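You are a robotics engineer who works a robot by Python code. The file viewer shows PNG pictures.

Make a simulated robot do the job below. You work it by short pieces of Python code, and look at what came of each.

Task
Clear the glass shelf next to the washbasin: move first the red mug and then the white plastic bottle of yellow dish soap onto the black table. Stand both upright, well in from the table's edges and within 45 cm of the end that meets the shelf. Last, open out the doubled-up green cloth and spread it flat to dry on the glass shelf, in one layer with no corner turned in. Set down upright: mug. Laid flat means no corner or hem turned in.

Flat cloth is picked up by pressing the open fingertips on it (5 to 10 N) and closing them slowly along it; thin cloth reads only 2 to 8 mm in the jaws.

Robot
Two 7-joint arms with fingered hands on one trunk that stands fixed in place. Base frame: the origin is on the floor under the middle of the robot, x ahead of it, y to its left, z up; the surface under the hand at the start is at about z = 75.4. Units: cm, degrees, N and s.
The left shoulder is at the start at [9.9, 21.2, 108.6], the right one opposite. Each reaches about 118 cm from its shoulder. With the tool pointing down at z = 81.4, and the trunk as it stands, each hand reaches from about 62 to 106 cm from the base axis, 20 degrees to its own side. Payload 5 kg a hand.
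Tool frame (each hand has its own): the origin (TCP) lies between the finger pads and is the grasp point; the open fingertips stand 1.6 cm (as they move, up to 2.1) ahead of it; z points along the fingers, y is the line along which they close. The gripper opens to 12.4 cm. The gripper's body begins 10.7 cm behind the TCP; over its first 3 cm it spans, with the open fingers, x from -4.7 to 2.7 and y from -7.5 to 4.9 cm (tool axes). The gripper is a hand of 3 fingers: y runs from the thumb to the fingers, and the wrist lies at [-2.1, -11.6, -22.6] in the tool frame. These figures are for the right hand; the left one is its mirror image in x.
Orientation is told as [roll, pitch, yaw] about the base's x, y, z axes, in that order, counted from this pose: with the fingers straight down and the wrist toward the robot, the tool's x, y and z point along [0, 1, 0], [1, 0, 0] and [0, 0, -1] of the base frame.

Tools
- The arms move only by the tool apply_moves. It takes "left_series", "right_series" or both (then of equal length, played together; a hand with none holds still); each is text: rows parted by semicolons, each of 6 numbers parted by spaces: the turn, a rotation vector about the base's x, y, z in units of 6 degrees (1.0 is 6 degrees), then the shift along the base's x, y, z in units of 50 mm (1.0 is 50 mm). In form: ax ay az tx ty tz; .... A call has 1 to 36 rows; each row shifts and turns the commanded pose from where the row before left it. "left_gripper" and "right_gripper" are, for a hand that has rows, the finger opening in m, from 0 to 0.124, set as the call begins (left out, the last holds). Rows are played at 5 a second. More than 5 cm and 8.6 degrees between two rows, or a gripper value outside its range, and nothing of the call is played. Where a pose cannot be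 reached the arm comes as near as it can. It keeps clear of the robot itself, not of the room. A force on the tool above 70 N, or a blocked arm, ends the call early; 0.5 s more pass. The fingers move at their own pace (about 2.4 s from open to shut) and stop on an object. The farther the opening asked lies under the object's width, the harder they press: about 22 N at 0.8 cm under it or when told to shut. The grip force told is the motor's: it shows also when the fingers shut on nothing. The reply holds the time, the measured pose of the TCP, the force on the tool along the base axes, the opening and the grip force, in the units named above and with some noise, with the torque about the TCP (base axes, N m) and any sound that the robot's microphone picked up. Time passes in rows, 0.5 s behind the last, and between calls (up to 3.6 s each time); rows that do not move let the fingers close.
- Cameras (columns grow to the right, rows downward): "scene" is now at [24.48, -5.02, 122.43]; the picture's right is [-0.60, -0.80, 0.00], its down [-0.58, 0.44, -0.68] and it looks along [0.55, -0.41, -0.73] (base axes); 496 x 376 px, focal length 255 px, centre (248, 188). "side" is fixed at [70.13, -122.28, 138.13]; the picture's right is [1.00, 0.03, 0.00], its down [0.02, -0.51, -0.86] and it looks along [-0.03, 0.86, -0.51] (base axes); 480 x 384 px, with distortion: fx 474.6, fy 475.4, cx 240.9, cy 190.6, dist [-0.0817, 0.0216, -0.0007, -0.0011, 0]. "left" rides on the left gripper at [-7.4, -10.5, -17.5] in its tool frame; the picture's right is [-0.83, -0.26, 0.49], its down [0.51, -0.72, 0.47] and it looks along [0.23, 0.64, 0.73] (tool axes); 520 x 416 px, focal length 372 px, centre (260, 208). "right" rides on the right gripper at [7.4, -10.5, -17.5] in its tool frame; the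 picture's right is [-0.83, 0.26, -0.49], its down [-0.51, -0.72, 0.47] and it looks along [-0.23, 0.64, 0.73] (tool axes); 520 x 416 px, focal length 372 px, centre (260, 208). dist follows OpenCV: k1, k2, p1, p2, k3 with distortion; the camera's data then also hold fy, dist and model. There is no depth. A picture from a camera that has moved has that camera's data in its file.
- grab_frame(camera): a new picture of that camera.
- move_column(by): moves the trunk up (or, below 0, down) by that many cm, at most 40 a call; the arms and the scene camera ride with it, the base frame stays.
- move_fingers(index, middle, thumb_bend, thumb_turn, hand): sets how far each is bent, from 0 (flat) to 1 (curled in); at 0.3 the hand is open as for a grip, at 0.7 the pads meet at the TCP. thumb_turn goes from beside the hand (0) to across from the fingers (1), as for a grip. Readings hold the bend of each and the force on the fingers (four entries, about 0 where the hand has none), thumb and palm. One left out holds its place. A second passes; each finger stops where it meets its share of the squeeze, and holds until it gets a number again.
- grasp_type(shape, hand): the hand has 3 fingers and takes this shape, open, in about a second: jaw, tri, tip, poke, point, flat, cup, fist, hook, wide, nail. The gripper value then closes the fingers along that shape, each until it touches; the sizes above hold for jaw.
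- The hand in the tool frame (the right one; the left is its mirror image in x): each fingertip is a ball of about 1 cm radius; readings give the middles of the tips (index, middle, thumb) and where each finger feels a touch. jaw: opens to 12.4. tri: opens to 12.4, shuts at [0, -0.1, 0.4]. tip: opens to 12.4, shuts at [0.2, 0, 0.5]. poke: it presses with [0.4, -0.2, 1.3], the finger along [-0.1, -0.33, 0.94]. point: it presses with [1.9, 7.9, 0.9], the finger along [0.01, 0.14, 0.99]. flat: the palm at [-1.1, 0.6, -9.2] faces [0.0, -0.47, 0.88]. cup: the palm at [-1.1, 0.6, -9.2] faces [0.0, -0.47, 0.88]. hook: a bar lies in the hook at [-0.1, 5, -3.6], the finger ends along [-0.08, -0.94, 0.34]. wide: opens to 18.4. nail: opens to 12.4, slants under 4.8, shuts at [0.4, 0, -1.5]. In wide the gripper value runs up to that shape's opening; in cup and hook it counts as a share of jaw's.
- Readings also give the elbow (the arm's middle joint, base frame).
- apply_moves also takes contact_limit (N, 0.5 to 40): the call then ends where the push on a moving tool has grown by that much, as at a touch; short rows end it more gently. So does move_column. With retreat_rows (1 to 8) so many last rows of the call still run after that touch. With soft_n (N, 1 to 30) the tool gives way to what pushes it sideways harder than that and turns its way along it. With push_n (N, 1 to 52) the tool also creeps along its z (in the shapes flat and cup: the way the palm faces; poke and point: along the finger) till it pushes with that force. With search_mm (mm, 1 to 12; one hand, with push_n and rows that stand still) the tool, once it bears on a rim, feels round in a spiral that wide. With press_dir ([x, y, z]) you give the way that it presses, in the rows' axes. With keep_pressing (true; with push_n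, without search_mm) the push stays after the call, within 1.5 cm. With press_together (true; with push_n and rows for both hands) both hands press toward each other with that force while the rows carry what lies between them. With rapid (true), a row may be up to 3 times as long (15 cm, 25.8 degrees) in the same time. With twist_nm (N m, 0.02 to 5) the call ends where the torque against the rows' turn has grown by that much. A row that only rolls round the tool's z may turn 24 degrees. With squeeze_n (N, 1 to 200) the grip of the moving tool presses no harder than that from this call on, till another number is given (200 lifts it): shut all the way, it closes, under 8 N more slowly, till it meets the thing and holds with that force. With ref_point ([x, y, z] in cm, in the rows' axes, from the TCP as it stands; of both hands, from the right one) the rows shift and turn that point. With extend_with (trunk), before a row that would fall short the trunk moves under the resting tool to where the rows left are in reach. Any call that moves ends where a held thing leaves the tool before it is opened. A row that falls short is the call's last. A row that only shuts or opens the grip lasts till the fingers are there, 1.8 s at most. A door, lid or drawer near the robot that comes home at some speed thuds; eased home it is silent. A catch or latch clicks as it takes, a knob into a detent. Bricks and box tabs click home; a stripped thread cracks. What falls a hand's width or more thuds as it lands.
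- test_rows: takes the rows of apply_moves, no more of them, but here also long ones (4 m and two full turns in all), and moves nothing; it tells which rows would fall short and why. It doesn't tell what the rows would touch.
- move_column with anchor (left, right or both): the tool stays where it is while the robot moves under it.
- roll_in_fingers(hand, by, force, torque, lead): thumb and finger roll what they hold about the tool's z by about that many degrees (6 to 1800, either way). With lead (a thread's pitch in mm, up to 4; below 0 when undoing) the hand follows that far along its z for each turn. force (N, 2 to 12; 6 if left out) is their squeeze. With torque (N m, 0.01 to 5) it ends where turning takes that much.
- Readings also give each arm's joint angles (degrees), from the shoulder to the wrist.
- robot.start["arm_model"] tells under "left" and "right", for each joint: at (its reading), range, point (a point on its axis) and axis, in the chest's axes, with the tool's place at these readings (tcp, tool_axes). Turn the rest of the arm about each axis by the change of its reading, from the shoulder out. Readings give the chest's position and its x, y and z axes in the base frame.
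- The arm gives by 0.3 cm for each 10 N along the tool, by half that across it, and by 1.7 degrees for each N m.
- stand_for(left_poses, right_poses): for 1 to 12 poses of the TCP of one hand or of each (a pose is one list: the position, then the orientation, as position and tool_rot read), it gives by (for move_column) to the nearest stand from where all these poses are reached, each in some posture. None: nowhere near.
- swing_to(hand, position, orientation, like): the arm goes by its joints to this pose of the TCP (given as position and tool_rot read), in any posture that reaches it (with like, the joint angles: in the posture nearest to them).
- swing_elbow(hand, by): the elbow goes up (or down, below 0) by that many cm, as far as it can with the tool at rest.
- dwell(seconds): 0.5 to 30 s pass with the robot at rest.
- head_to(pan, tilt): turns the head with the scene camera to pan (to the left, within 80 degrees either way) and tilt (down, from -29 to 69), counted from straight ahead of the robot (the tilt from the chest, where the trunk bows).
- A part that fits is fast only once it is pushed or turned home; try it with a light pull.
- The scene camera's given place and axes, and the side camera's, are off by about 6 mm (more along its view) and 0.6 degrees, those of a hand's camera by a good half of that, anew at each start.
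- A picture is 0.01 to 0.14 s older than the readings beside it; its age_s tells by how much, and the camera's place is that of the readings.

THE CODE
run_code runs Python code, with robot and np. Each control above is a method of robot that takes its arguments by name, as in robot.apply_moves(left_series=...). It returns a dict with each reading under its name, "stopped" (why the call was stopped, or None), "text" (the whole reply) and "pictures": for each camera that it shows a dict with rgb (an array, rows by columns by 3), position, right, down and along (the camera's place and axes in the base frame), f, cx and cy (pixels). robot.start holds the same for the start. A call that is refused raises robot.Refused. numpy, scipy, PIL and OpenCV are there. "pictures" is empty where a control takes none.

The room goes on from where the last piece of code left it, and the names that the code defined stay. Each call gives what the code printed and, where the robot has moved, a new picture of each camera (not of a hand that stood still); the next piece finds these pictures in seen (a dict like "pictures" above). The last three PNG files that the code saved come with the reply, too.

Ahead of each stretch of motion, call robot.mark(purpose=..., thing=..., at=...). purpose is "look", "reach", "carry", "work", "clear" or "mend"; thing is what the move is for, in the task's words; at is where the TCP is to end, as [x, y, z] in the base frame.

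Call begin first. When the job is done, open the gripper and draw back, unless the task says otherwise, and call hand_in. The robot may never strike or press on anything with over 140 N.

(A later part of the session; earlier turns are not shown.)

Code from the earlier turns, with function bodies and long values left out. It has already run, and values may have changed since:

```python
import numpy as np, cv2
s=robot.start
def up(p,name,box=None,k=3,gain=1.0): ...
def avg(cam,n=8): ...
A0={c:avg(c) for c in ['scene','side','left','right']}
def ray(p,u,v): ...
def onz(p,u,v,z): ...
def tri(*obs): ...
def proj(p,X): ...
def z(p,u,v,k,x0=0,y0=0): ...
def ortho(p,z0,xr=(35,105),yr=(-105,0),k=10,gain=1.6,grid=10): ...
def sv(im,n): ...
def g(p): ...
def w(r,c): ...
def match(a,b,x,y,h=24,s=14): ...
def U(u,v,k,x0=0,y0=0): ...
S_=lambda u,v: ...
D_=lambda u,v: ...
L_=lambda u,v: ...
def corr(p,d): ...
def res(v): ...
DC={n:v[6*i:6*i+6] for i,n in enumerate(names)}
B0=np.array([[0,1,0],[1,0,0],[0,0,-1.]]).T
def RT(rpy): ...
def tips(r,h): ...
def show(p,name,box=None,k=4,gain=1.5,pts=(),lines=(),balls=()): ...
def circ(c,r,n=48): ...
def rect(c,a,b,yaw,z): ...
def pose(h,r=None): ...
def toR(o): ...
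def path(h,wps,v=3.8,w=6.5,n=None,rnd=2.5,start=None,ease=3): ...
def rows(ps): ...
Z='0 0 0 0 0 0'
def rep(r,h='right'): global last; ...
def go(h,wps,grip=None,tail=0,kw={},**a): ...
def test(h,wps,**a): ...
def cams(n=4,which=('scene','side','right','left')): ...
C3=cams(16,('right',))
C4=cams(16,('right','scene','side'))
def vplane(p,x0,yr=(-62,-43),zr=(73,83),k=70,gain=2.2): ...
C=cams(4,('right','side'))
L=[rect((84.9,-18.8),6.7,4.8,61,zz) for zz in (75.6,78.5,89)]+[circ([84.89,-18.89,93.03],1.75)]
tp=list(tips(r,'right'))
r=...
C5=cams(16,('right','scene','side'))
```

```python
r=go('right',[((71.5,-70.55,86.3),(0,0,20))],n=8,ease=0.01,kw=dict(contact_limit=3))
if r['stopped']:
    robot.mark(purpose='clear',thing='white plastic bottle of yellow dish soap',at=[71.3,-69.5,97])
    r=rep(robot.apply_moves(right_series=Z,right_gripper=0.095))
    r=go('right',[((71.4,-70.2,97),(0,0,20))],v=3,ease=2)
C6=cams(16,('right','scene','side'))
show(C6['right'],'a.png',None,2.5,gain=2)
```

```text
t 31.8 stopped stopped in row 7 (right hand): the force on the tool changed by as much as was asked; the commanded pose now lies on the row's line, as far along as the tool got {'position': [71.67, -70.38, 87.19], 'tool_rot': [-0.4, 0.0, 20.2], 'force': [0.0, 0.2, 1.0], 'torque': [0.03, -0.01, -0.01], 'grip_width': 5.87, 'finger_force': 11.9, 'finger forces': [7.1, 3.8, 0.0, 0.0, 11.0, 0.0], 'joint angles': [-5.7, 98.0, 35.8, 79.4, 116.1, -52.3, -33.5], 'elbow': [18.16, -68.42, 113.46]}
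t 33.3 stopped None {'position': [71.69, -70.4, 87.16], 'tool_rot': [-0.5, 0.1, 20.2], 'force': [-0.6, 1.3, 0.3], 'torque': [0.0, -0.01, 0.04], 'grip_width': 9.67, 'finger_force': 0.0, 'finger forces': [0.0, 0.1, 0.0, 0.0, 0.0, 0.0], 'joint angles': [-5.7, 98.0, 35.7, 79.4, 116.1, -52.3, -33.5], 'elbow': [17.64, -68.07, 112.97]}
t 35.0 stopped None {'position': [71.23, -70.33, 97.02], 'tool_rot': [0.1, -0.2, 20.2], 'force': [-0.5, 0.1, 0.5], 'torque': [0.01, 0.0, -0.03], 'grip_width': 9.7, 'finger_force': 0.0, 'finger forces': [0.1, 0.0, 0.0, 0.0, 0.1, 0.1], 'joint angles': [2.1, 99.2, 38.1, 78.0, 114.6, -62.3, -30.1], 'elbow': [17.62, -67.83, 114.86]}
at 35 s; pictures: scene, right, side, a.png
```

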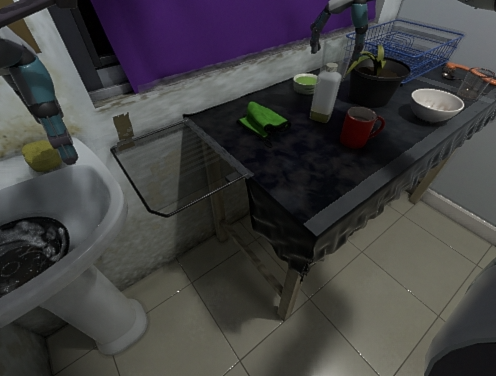

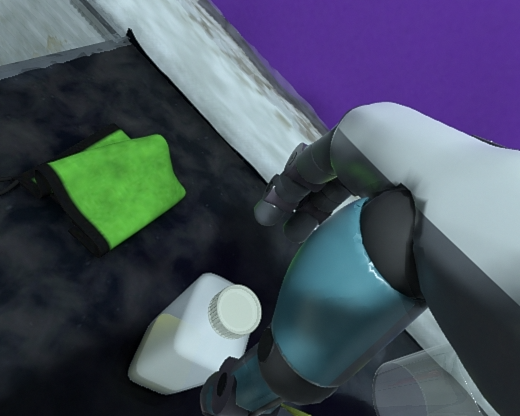

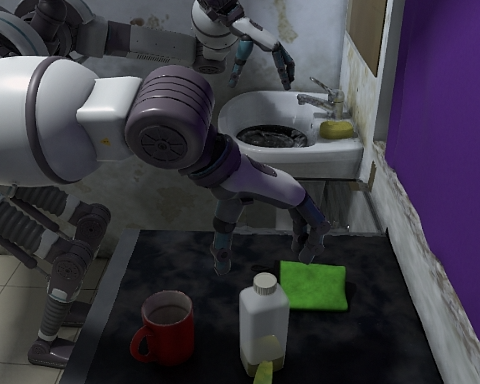

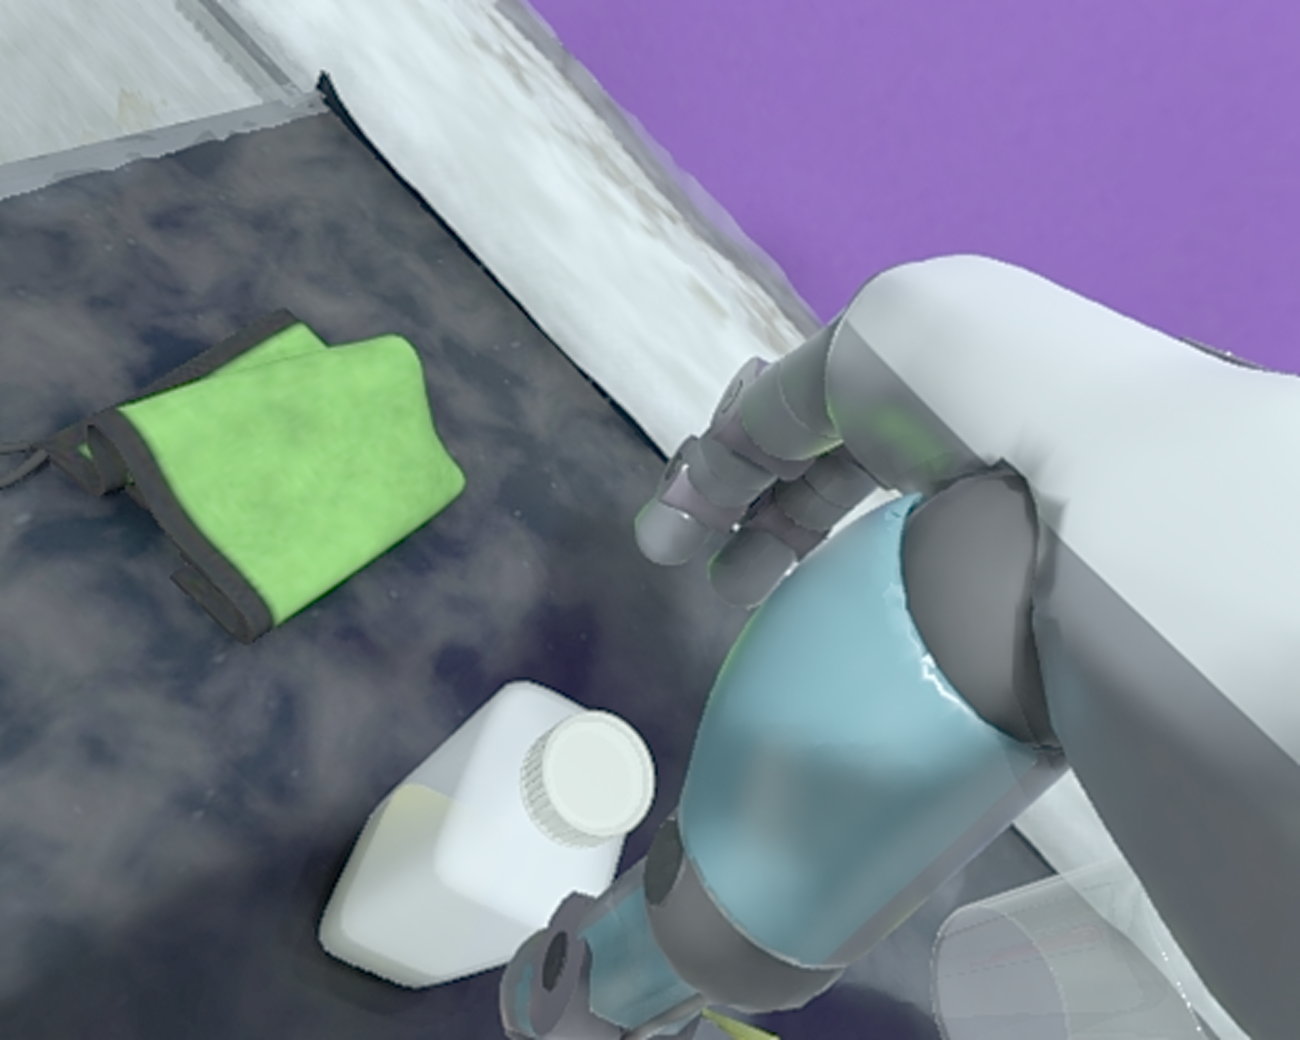

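```python
sv(np.hstack([ortho(p,75.8,(66,96),(-63,-43),24,2.2,5) for p in (C4['right'],C5['right'],C6['right'])]),'a.png')
sc16=corr(avg('scene',40),DC['scene'])
show(sc16,'b.png',(232,96,296,150),20,gain=2.4)
sv(np.hstack([show(C5['right'],None,(0,85,130,225),7,gain=2.6),show(C4['right'],None,(100,15,170,80),15,gain=2.4)[:980].copy()[:975]]) if False else show(C5['right'],None,(0,55,215,225),7,gain=2.6),'c.png')
```

```text
at 35 s; pictures: a.png, b.png, c.png
```

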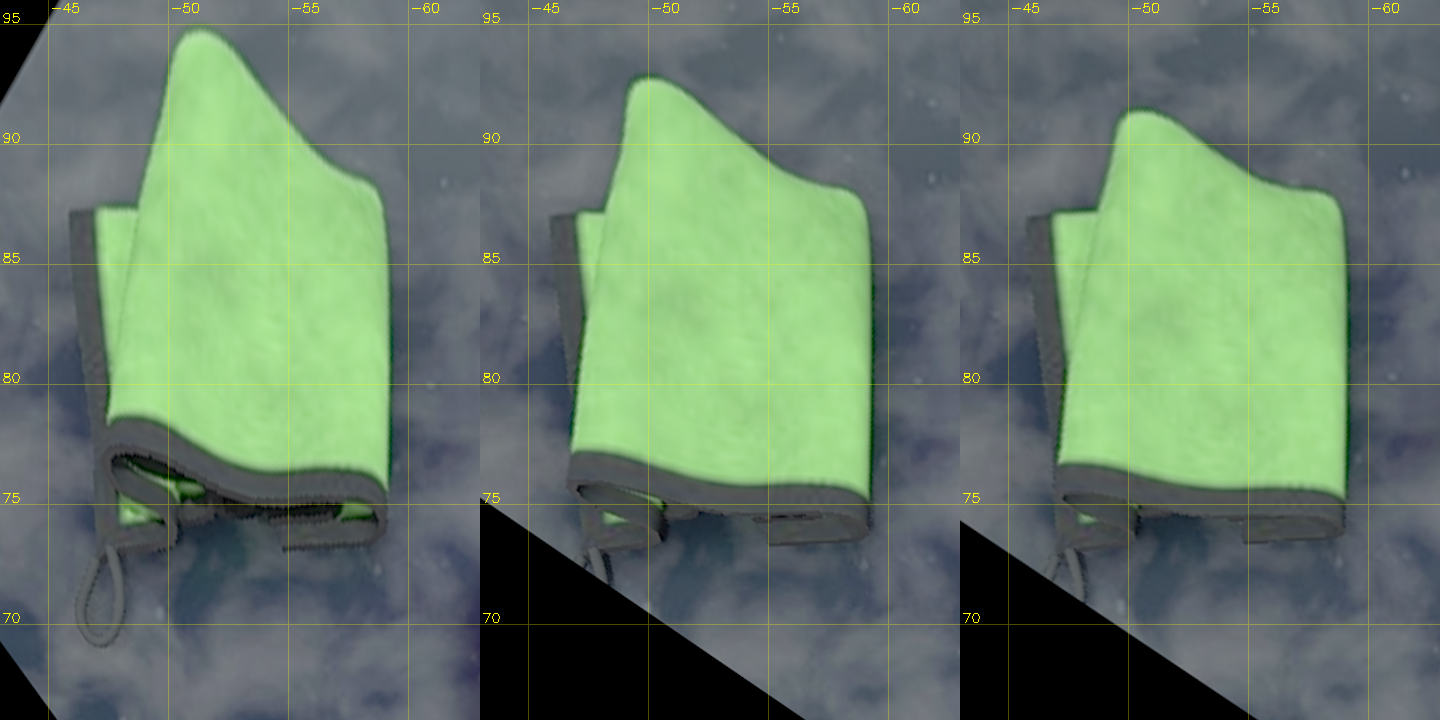

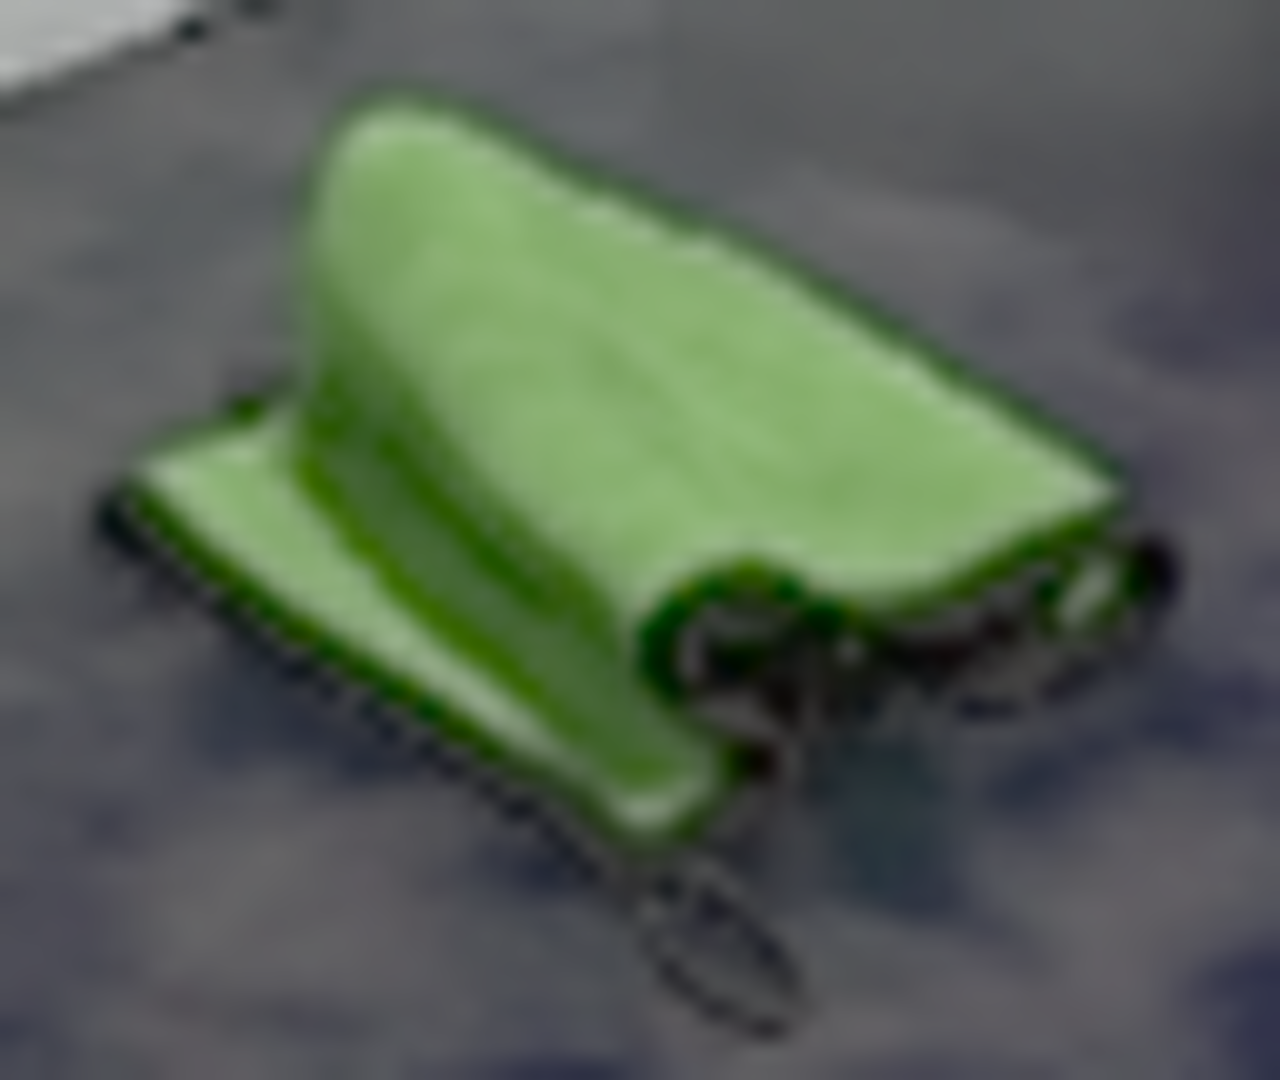

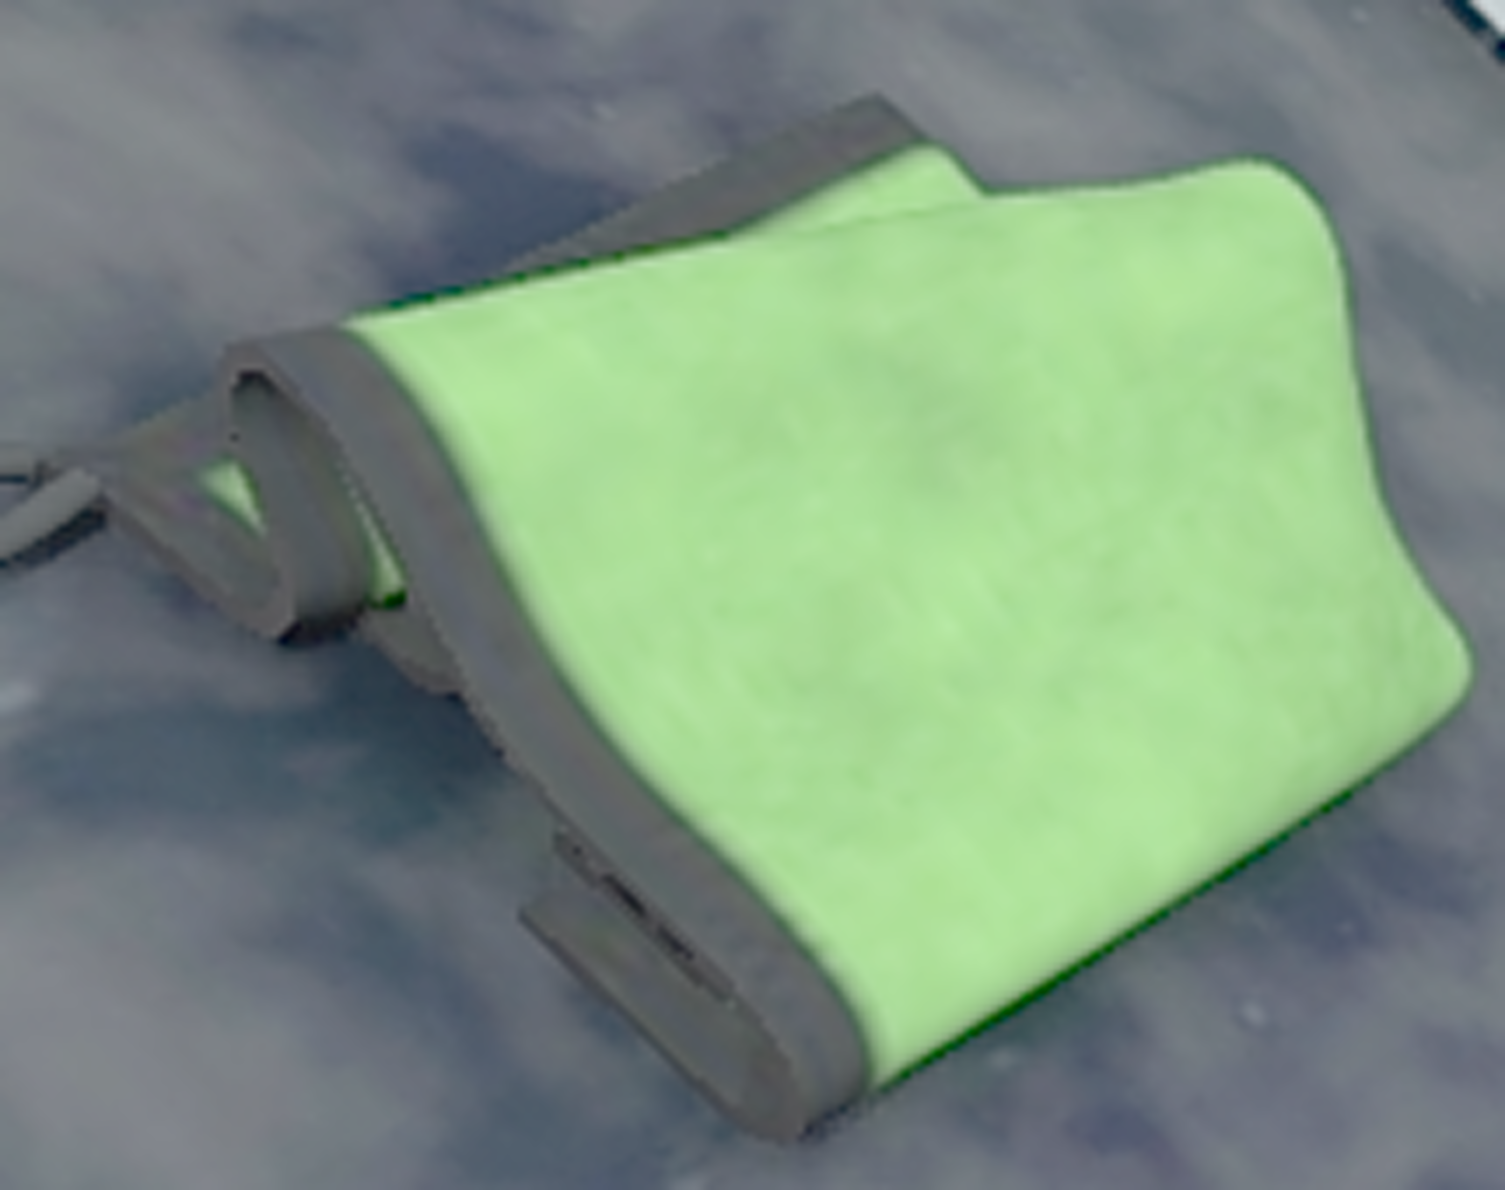

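```python
W=[((70,-58,97),(0,-15,8)),((68,-53,89),(0,-40,0)),((68.8,-53,81.5),(0,-45,0))]
test('right',W)
test('right',W+[((75.3,-51.5,79),(0,-45,0)),((76,-45,100),(0,-35,0)),((95,-22,104),(0,-30,0)),((68,-22,78),(0,-35,0))],n=36)
# where the mouth would be seen from there
def hcam(h,p,o):
    R=toR(o).as_matrix()@B0;m=np.array([1,1,1]) if h=='right' else np.array([-1,1,1])
    c=A0[h];R0=RT(s[h+'_tool_rot']);T=R@R0.T
    q=dict(c);q['position']=np.array(p)+T@(np.array(c['position'])-s[h+'_position'])
    for k_ in('right','down','along'): q[k_]=T@np.array(c[k_])
    return q
q=hcam('right',*W[-1]);print(q['position'],proj(q,[(73.2,-46.8,75.7),(74,-50,79),(74,-52,77),(73.4,-54.7,75.7),(74,-59,76.4)]).round())
```

```text
every row is in reach
right fingertips at the last pose, as now bent (base frame): [[73.2, -52.1, 85.1], [73.1, -54.6, 85.1], [64.9, -52.9, 77.0]]
every row is in reach
right fingertips at the last pose, as now bent (base frame): [[72.9, -21.1, 80.8], [72.9, -23.6, 80.8], [63.3, -21.9, 74.3]]
[ 49.02260672 -45.62177253  86.47382895] [[127. 291.]
 [196. 268.]
 [206. 305.]
 [229. 340.]
 [282. 353.]]
at 35 s; pictures: scene, side
```

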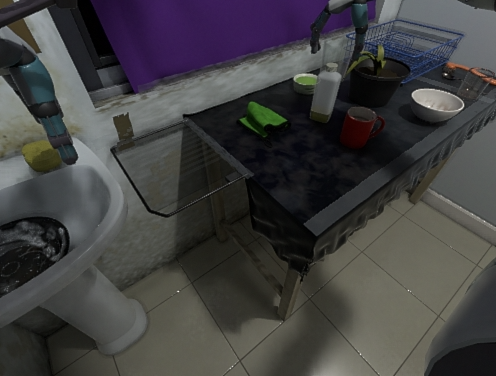

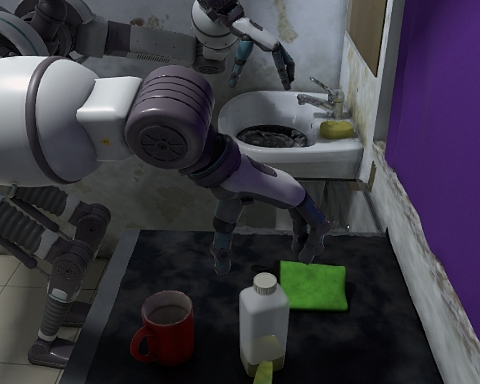

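```python
robot.mark(purpose='reach',thing='green cloth',at=[75,-51.5,79])
W=[((70,-58,97),(0,-15,8)),((68,-53,89),(0,-40,0)),((68.8,-53,81.5),(0,-45,0))]
r=go('right',W,grip=0.04,kw=dict(squeeze_n=200))
print(r['right_fingertips'],r['right_bend'])
C7=cams(16,('right','scene','side'))
tp=tips(r,'right');print(tp.round(1))
show(C7['right'],'a.png',(60,190,330,400),5.5,gain=2.4,balls=tp)
```

```text
t 38.1 stopped None {'position': [68.66, -52.89, 81.44], 'tool_rot': [0.0, -44.8, -0.3], 'force': [0.3, 1.2, -0.9], 'torque': [0.02, -0.06, 0.01], 'grip_width': 4.13, 'finger_force': 0.1, 'finger forces': [0.0, 0.0, 0.1, 0.0, 0.0, 0.0], 'joint angles': [12.6, 51.2, 24.9, 120.2, 32.5, -23.9, 24.3], 'elbow': [1.4, -59.47, 80.79]}
[[0.92, 2.99, 0.44], [-1.55, 2.99, 0.49], [0.0, -3.07, 0.35]] [0.57, 0.57, 0.56, 1.0]
[[ 71.1 -52.   83.2]
 [ 71.1 -54.5  83.2]
 [ 66.7 -52.9  79. ]]
at 38 s; pictures: scene, right, side, a.png
```

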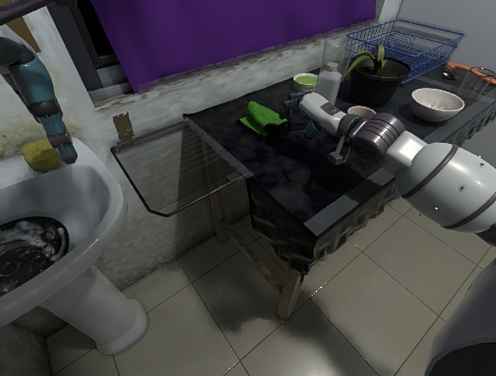

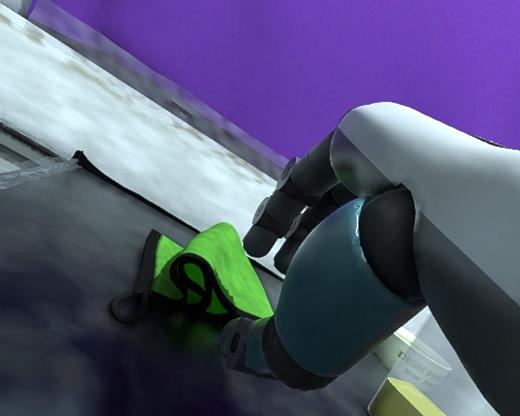

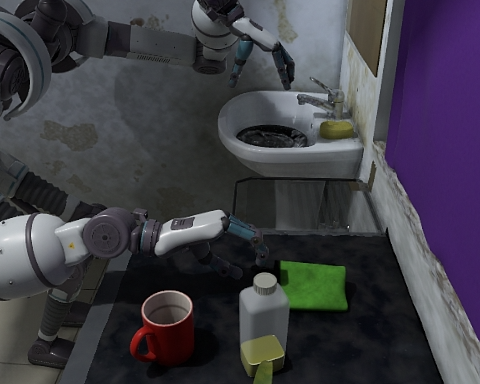

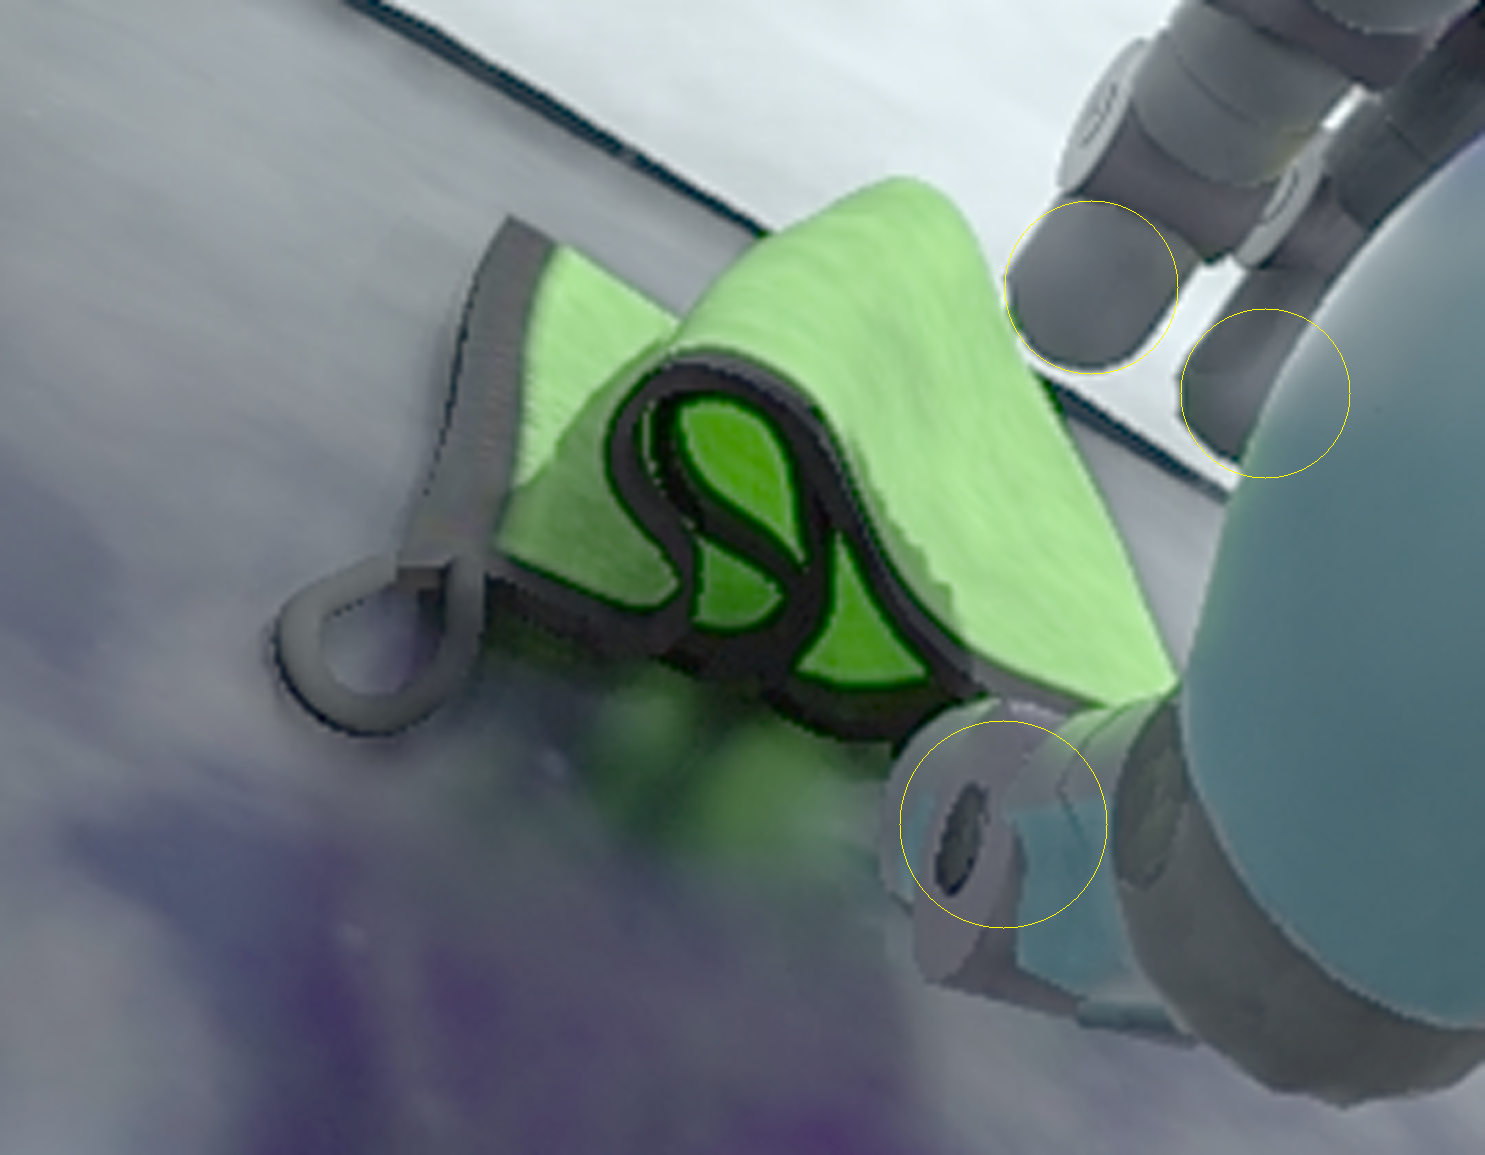

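```python
sv(np.vstack([vplane(C7['right'],74,zr=(74,81)),vplane(C7['right'],75,zr=(74,81)),vplane(C3['right'],75,zr=(74,81),gain=2.8)]),'a.png')
show(C7['side'],'b.png',(40,190,370,384),4.5,gain=2,balls=tp)
```

```text
at 38 s; pictures: a.png, b.png
```

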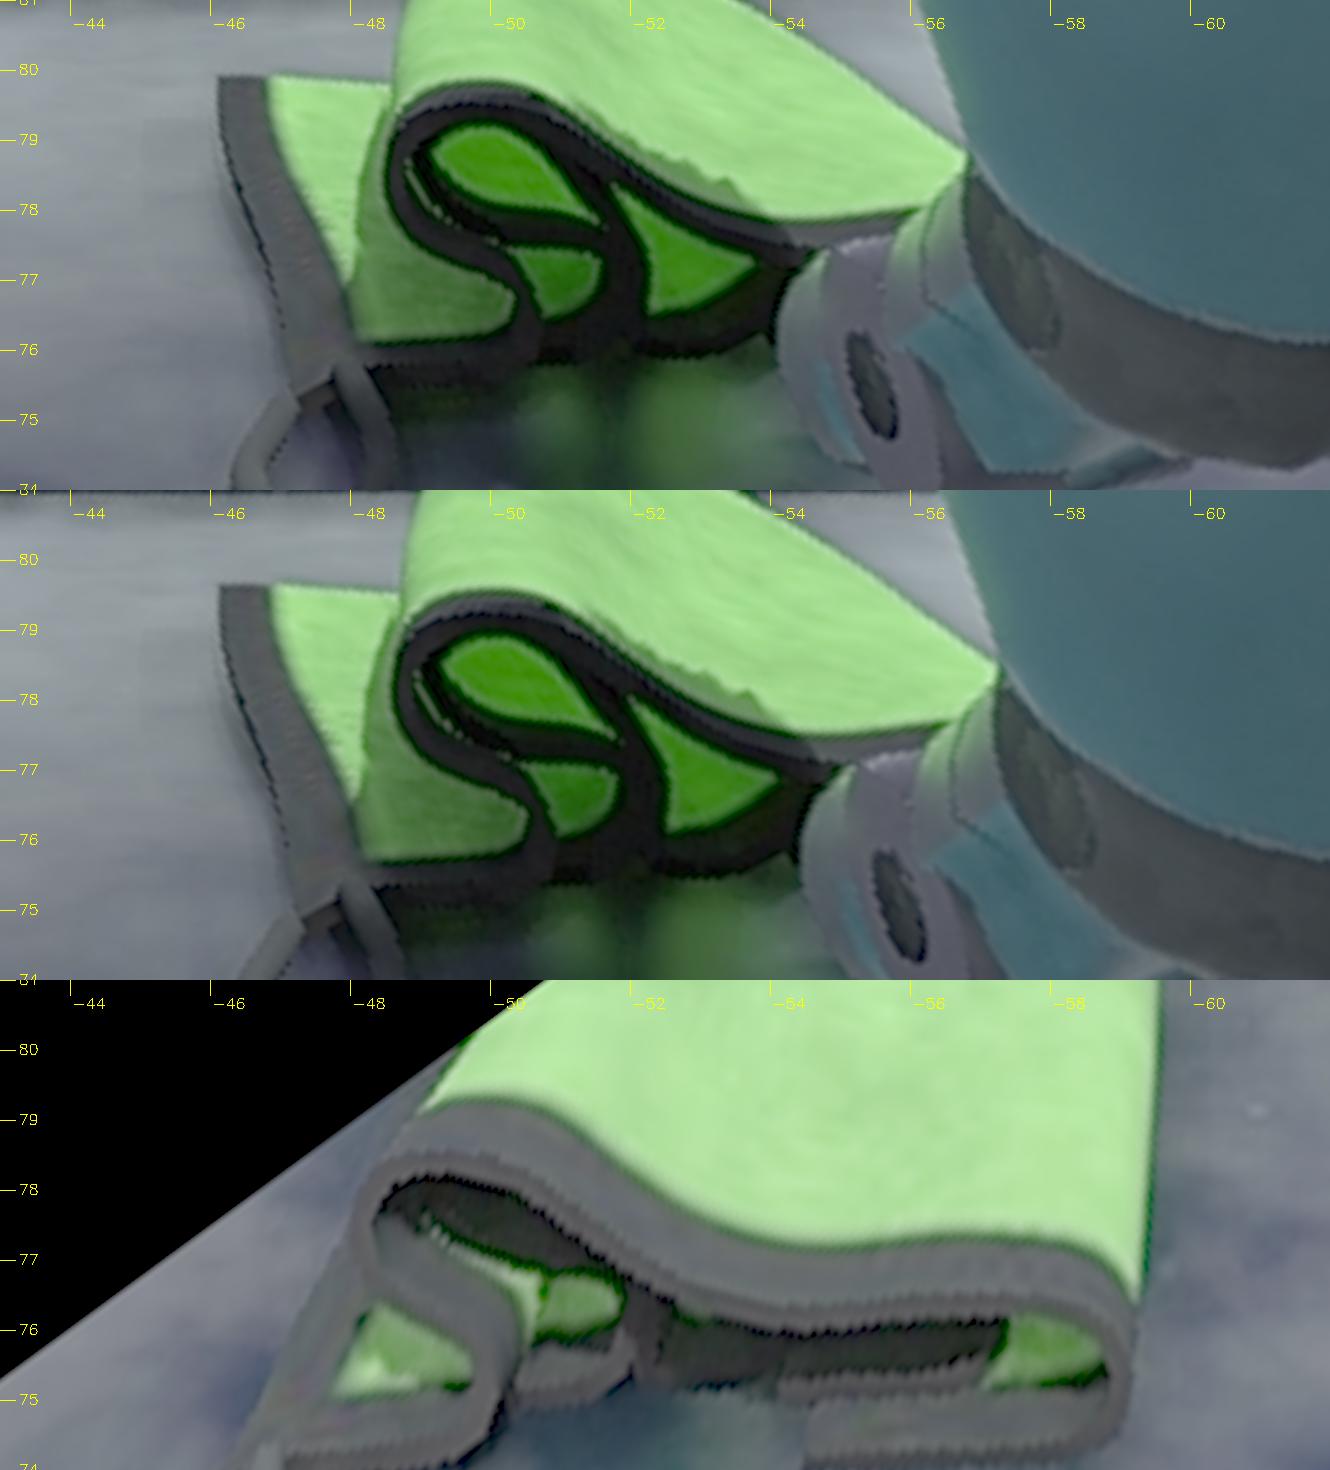

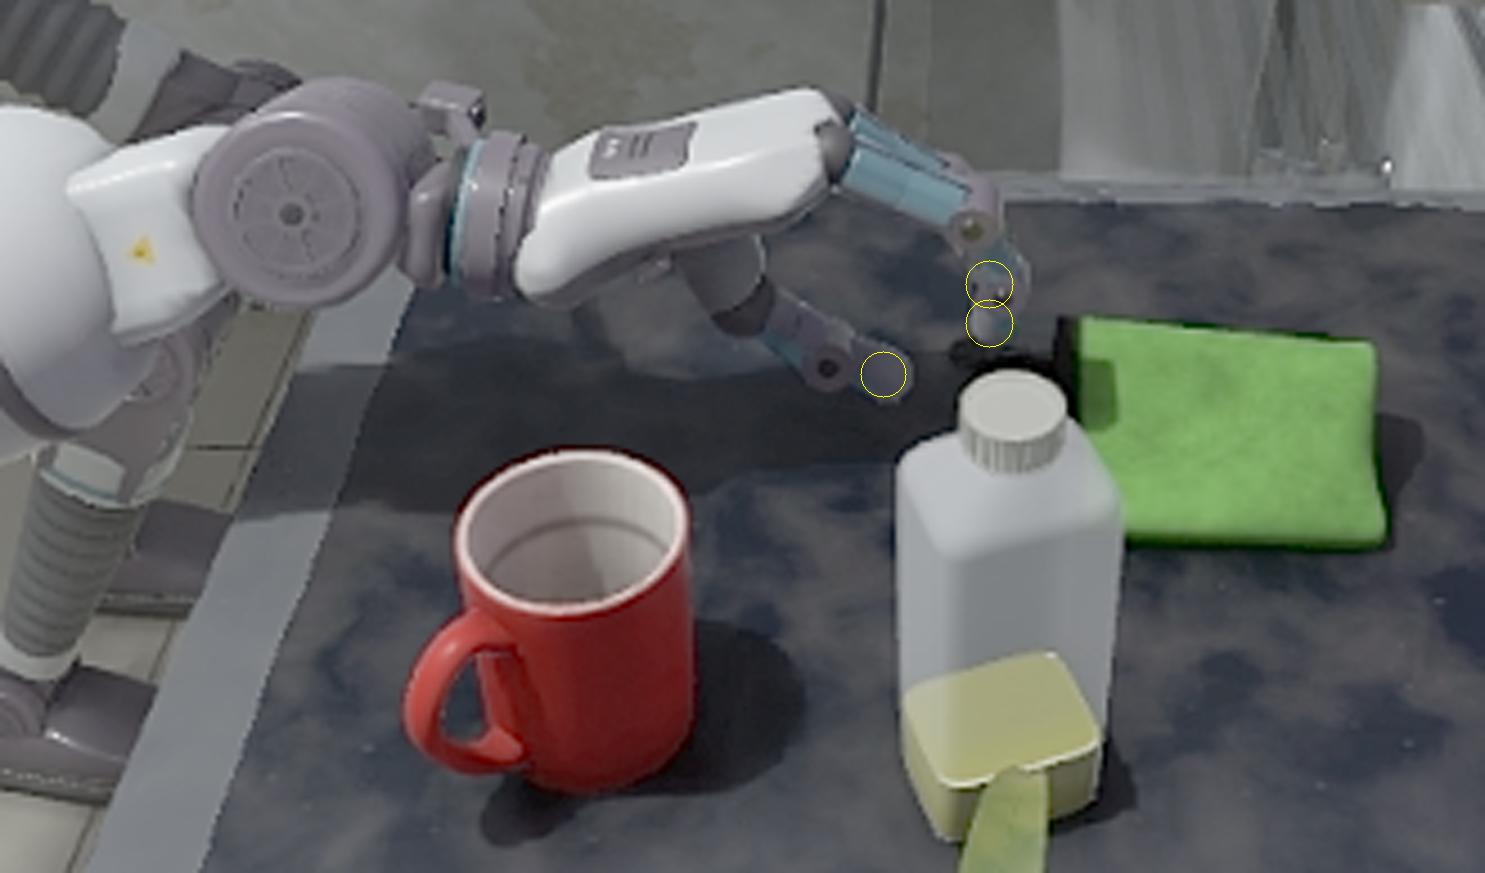

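```python
r=go('right',[((73.9,-52.5,80.0),(0,-45,0))],grip=0.052,v=2,ease=2)
print(tips(r,'right').round(2))
r=go('right',[((74.2,-52.5,78.9),(0,-45,0))],n=7,ease=0.01,kw=dict(contact_limit=2))
tp=tips(r,'right');print(tp.round(2))
C8=cams(8,('right',))
show(C8['right'],'a.png',(60,190,330,416),5.5,gain=2.4,balls=tp)
```

```text
t 39.5 stopped None {'position': [74.11, -52.71, 80.05], 'tool_rot': [0.5, -45.4, -0.3], 'force': [-0.2, -0.4, 0.3], 'torque': [0.03, -0.04, -0.02], 'grip_width': 5.24, 'finger_force': 0.1, 'finger forces': [0.0, 0.1, 0.0, 0.0, 0.1, 0.0], 'joint angles': [23.0, 51.2, 15.8, 113.9, 30.2, -23.2, 24.2], 'elbow': [6.93, -59.15, 79.42]}
[[ 76.97 -51.85  82.13]
 [ 76.96 -54.31  82.22]
 [ 71.77 -52.67  77.22]]
t 41.3 stopped stopped in row 7 (right hand): the force on the tool changed by as much as was asked; the commanded pose now lies on the row's line, as far along as the tool got {'position': [74.06, -52.53, 79.53], 'tool_rot': [-0.1, -45.0, 0.0], 'force': [-0.3, -0.5, 2.7], 'torque': [0.02, 0.0, -0.02], 'grip_width': 5.14, 'finger_force': 0.0, 'finger forces': [0.0, 0.1, 0.1, 0.1, 1.7, 0.0], 'joint angles': [23.0, 50.9, 15.4, 113.9, 29.7, -23.4, 23.9], 'elbow': [6.61, -58.81, 78.83]}
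[[ 76.93 -51.66  81.58]
 [ 76.92 -54.12  81.69]
 [ 71.8  -52.53  76.68]]
at 41 s; pictures: scene, right, side, a.png
```

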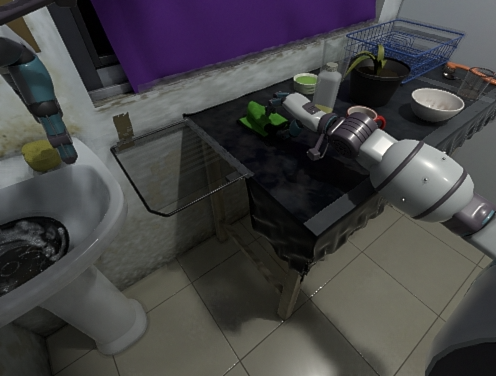

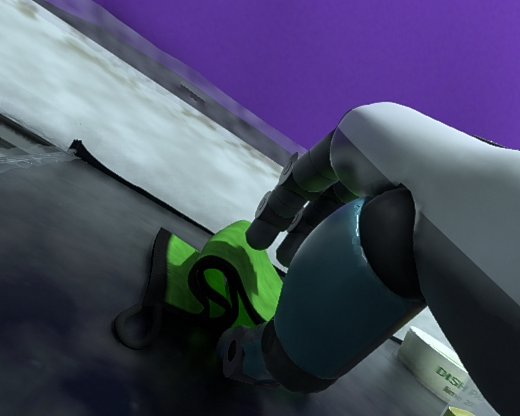

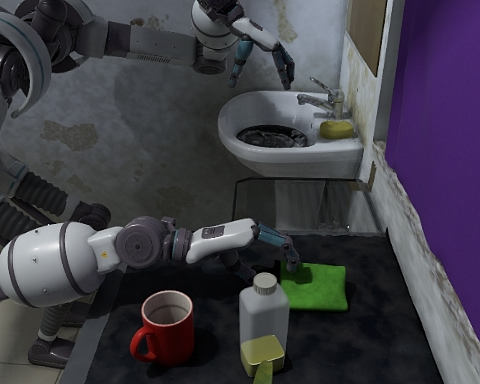

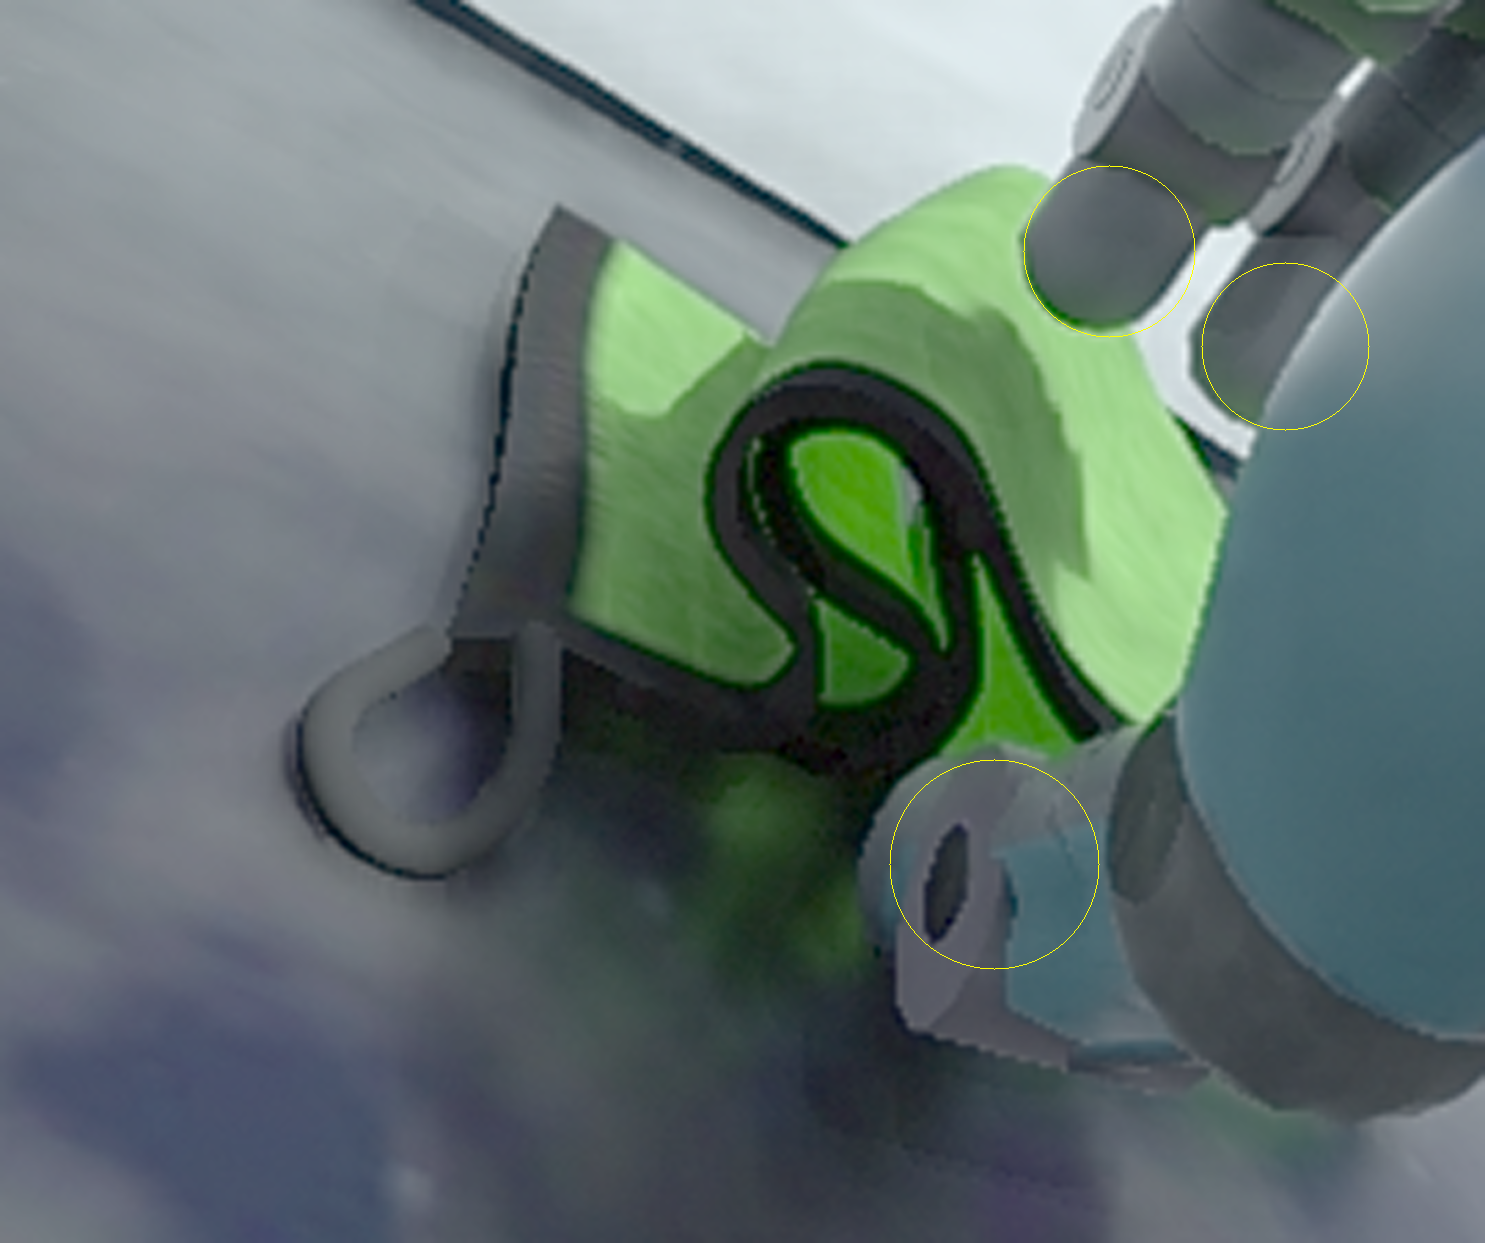

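```python
r=go('right',[((74.6,-52.5,79.62),(0,-45,0)),((76.0,-52.55,79.62),(0,-45,0))],n=6,ease=1,rnd=0)
tp=tips(r,'right');print(tp.round(2))
C9=cams(8,('right','scene'))
show(C9['right'],'a.png',(60,190,330,416),5.5,gain=2.4,balls=tp)
show(C9['scene'],'b.png',(225,85,320,160),12,gain=2.4,balls=tp)
```

```text
t 43.0 stopped None {'position': [76.03, -52.47, 79.51], 'tool_rot': [-0.1, -45.0, 0.1], 'force': [-1.0, 0.8, 1.8], 'torque': [0.05, 0.12, 0.0], 'grip_width': 5.19, 'finger_force': 0.0, 'finger forces': [0.0, 0.0, 0.1, 0.0, 2.4, 0.1], 'joint angles': [26.8, 51.4, 12.5, 111.7, 29.7, -23.7, 23.9], 'elbow': [8.37, -58.74, 78.73]}
[[ 78.9  -51.6   81.56]
 [ 78.89 -54.06  81.67]
 [ 73.66 -52.47  76.65]]
at 43 s; pictures: scene, right, side, a.png, b.png
```

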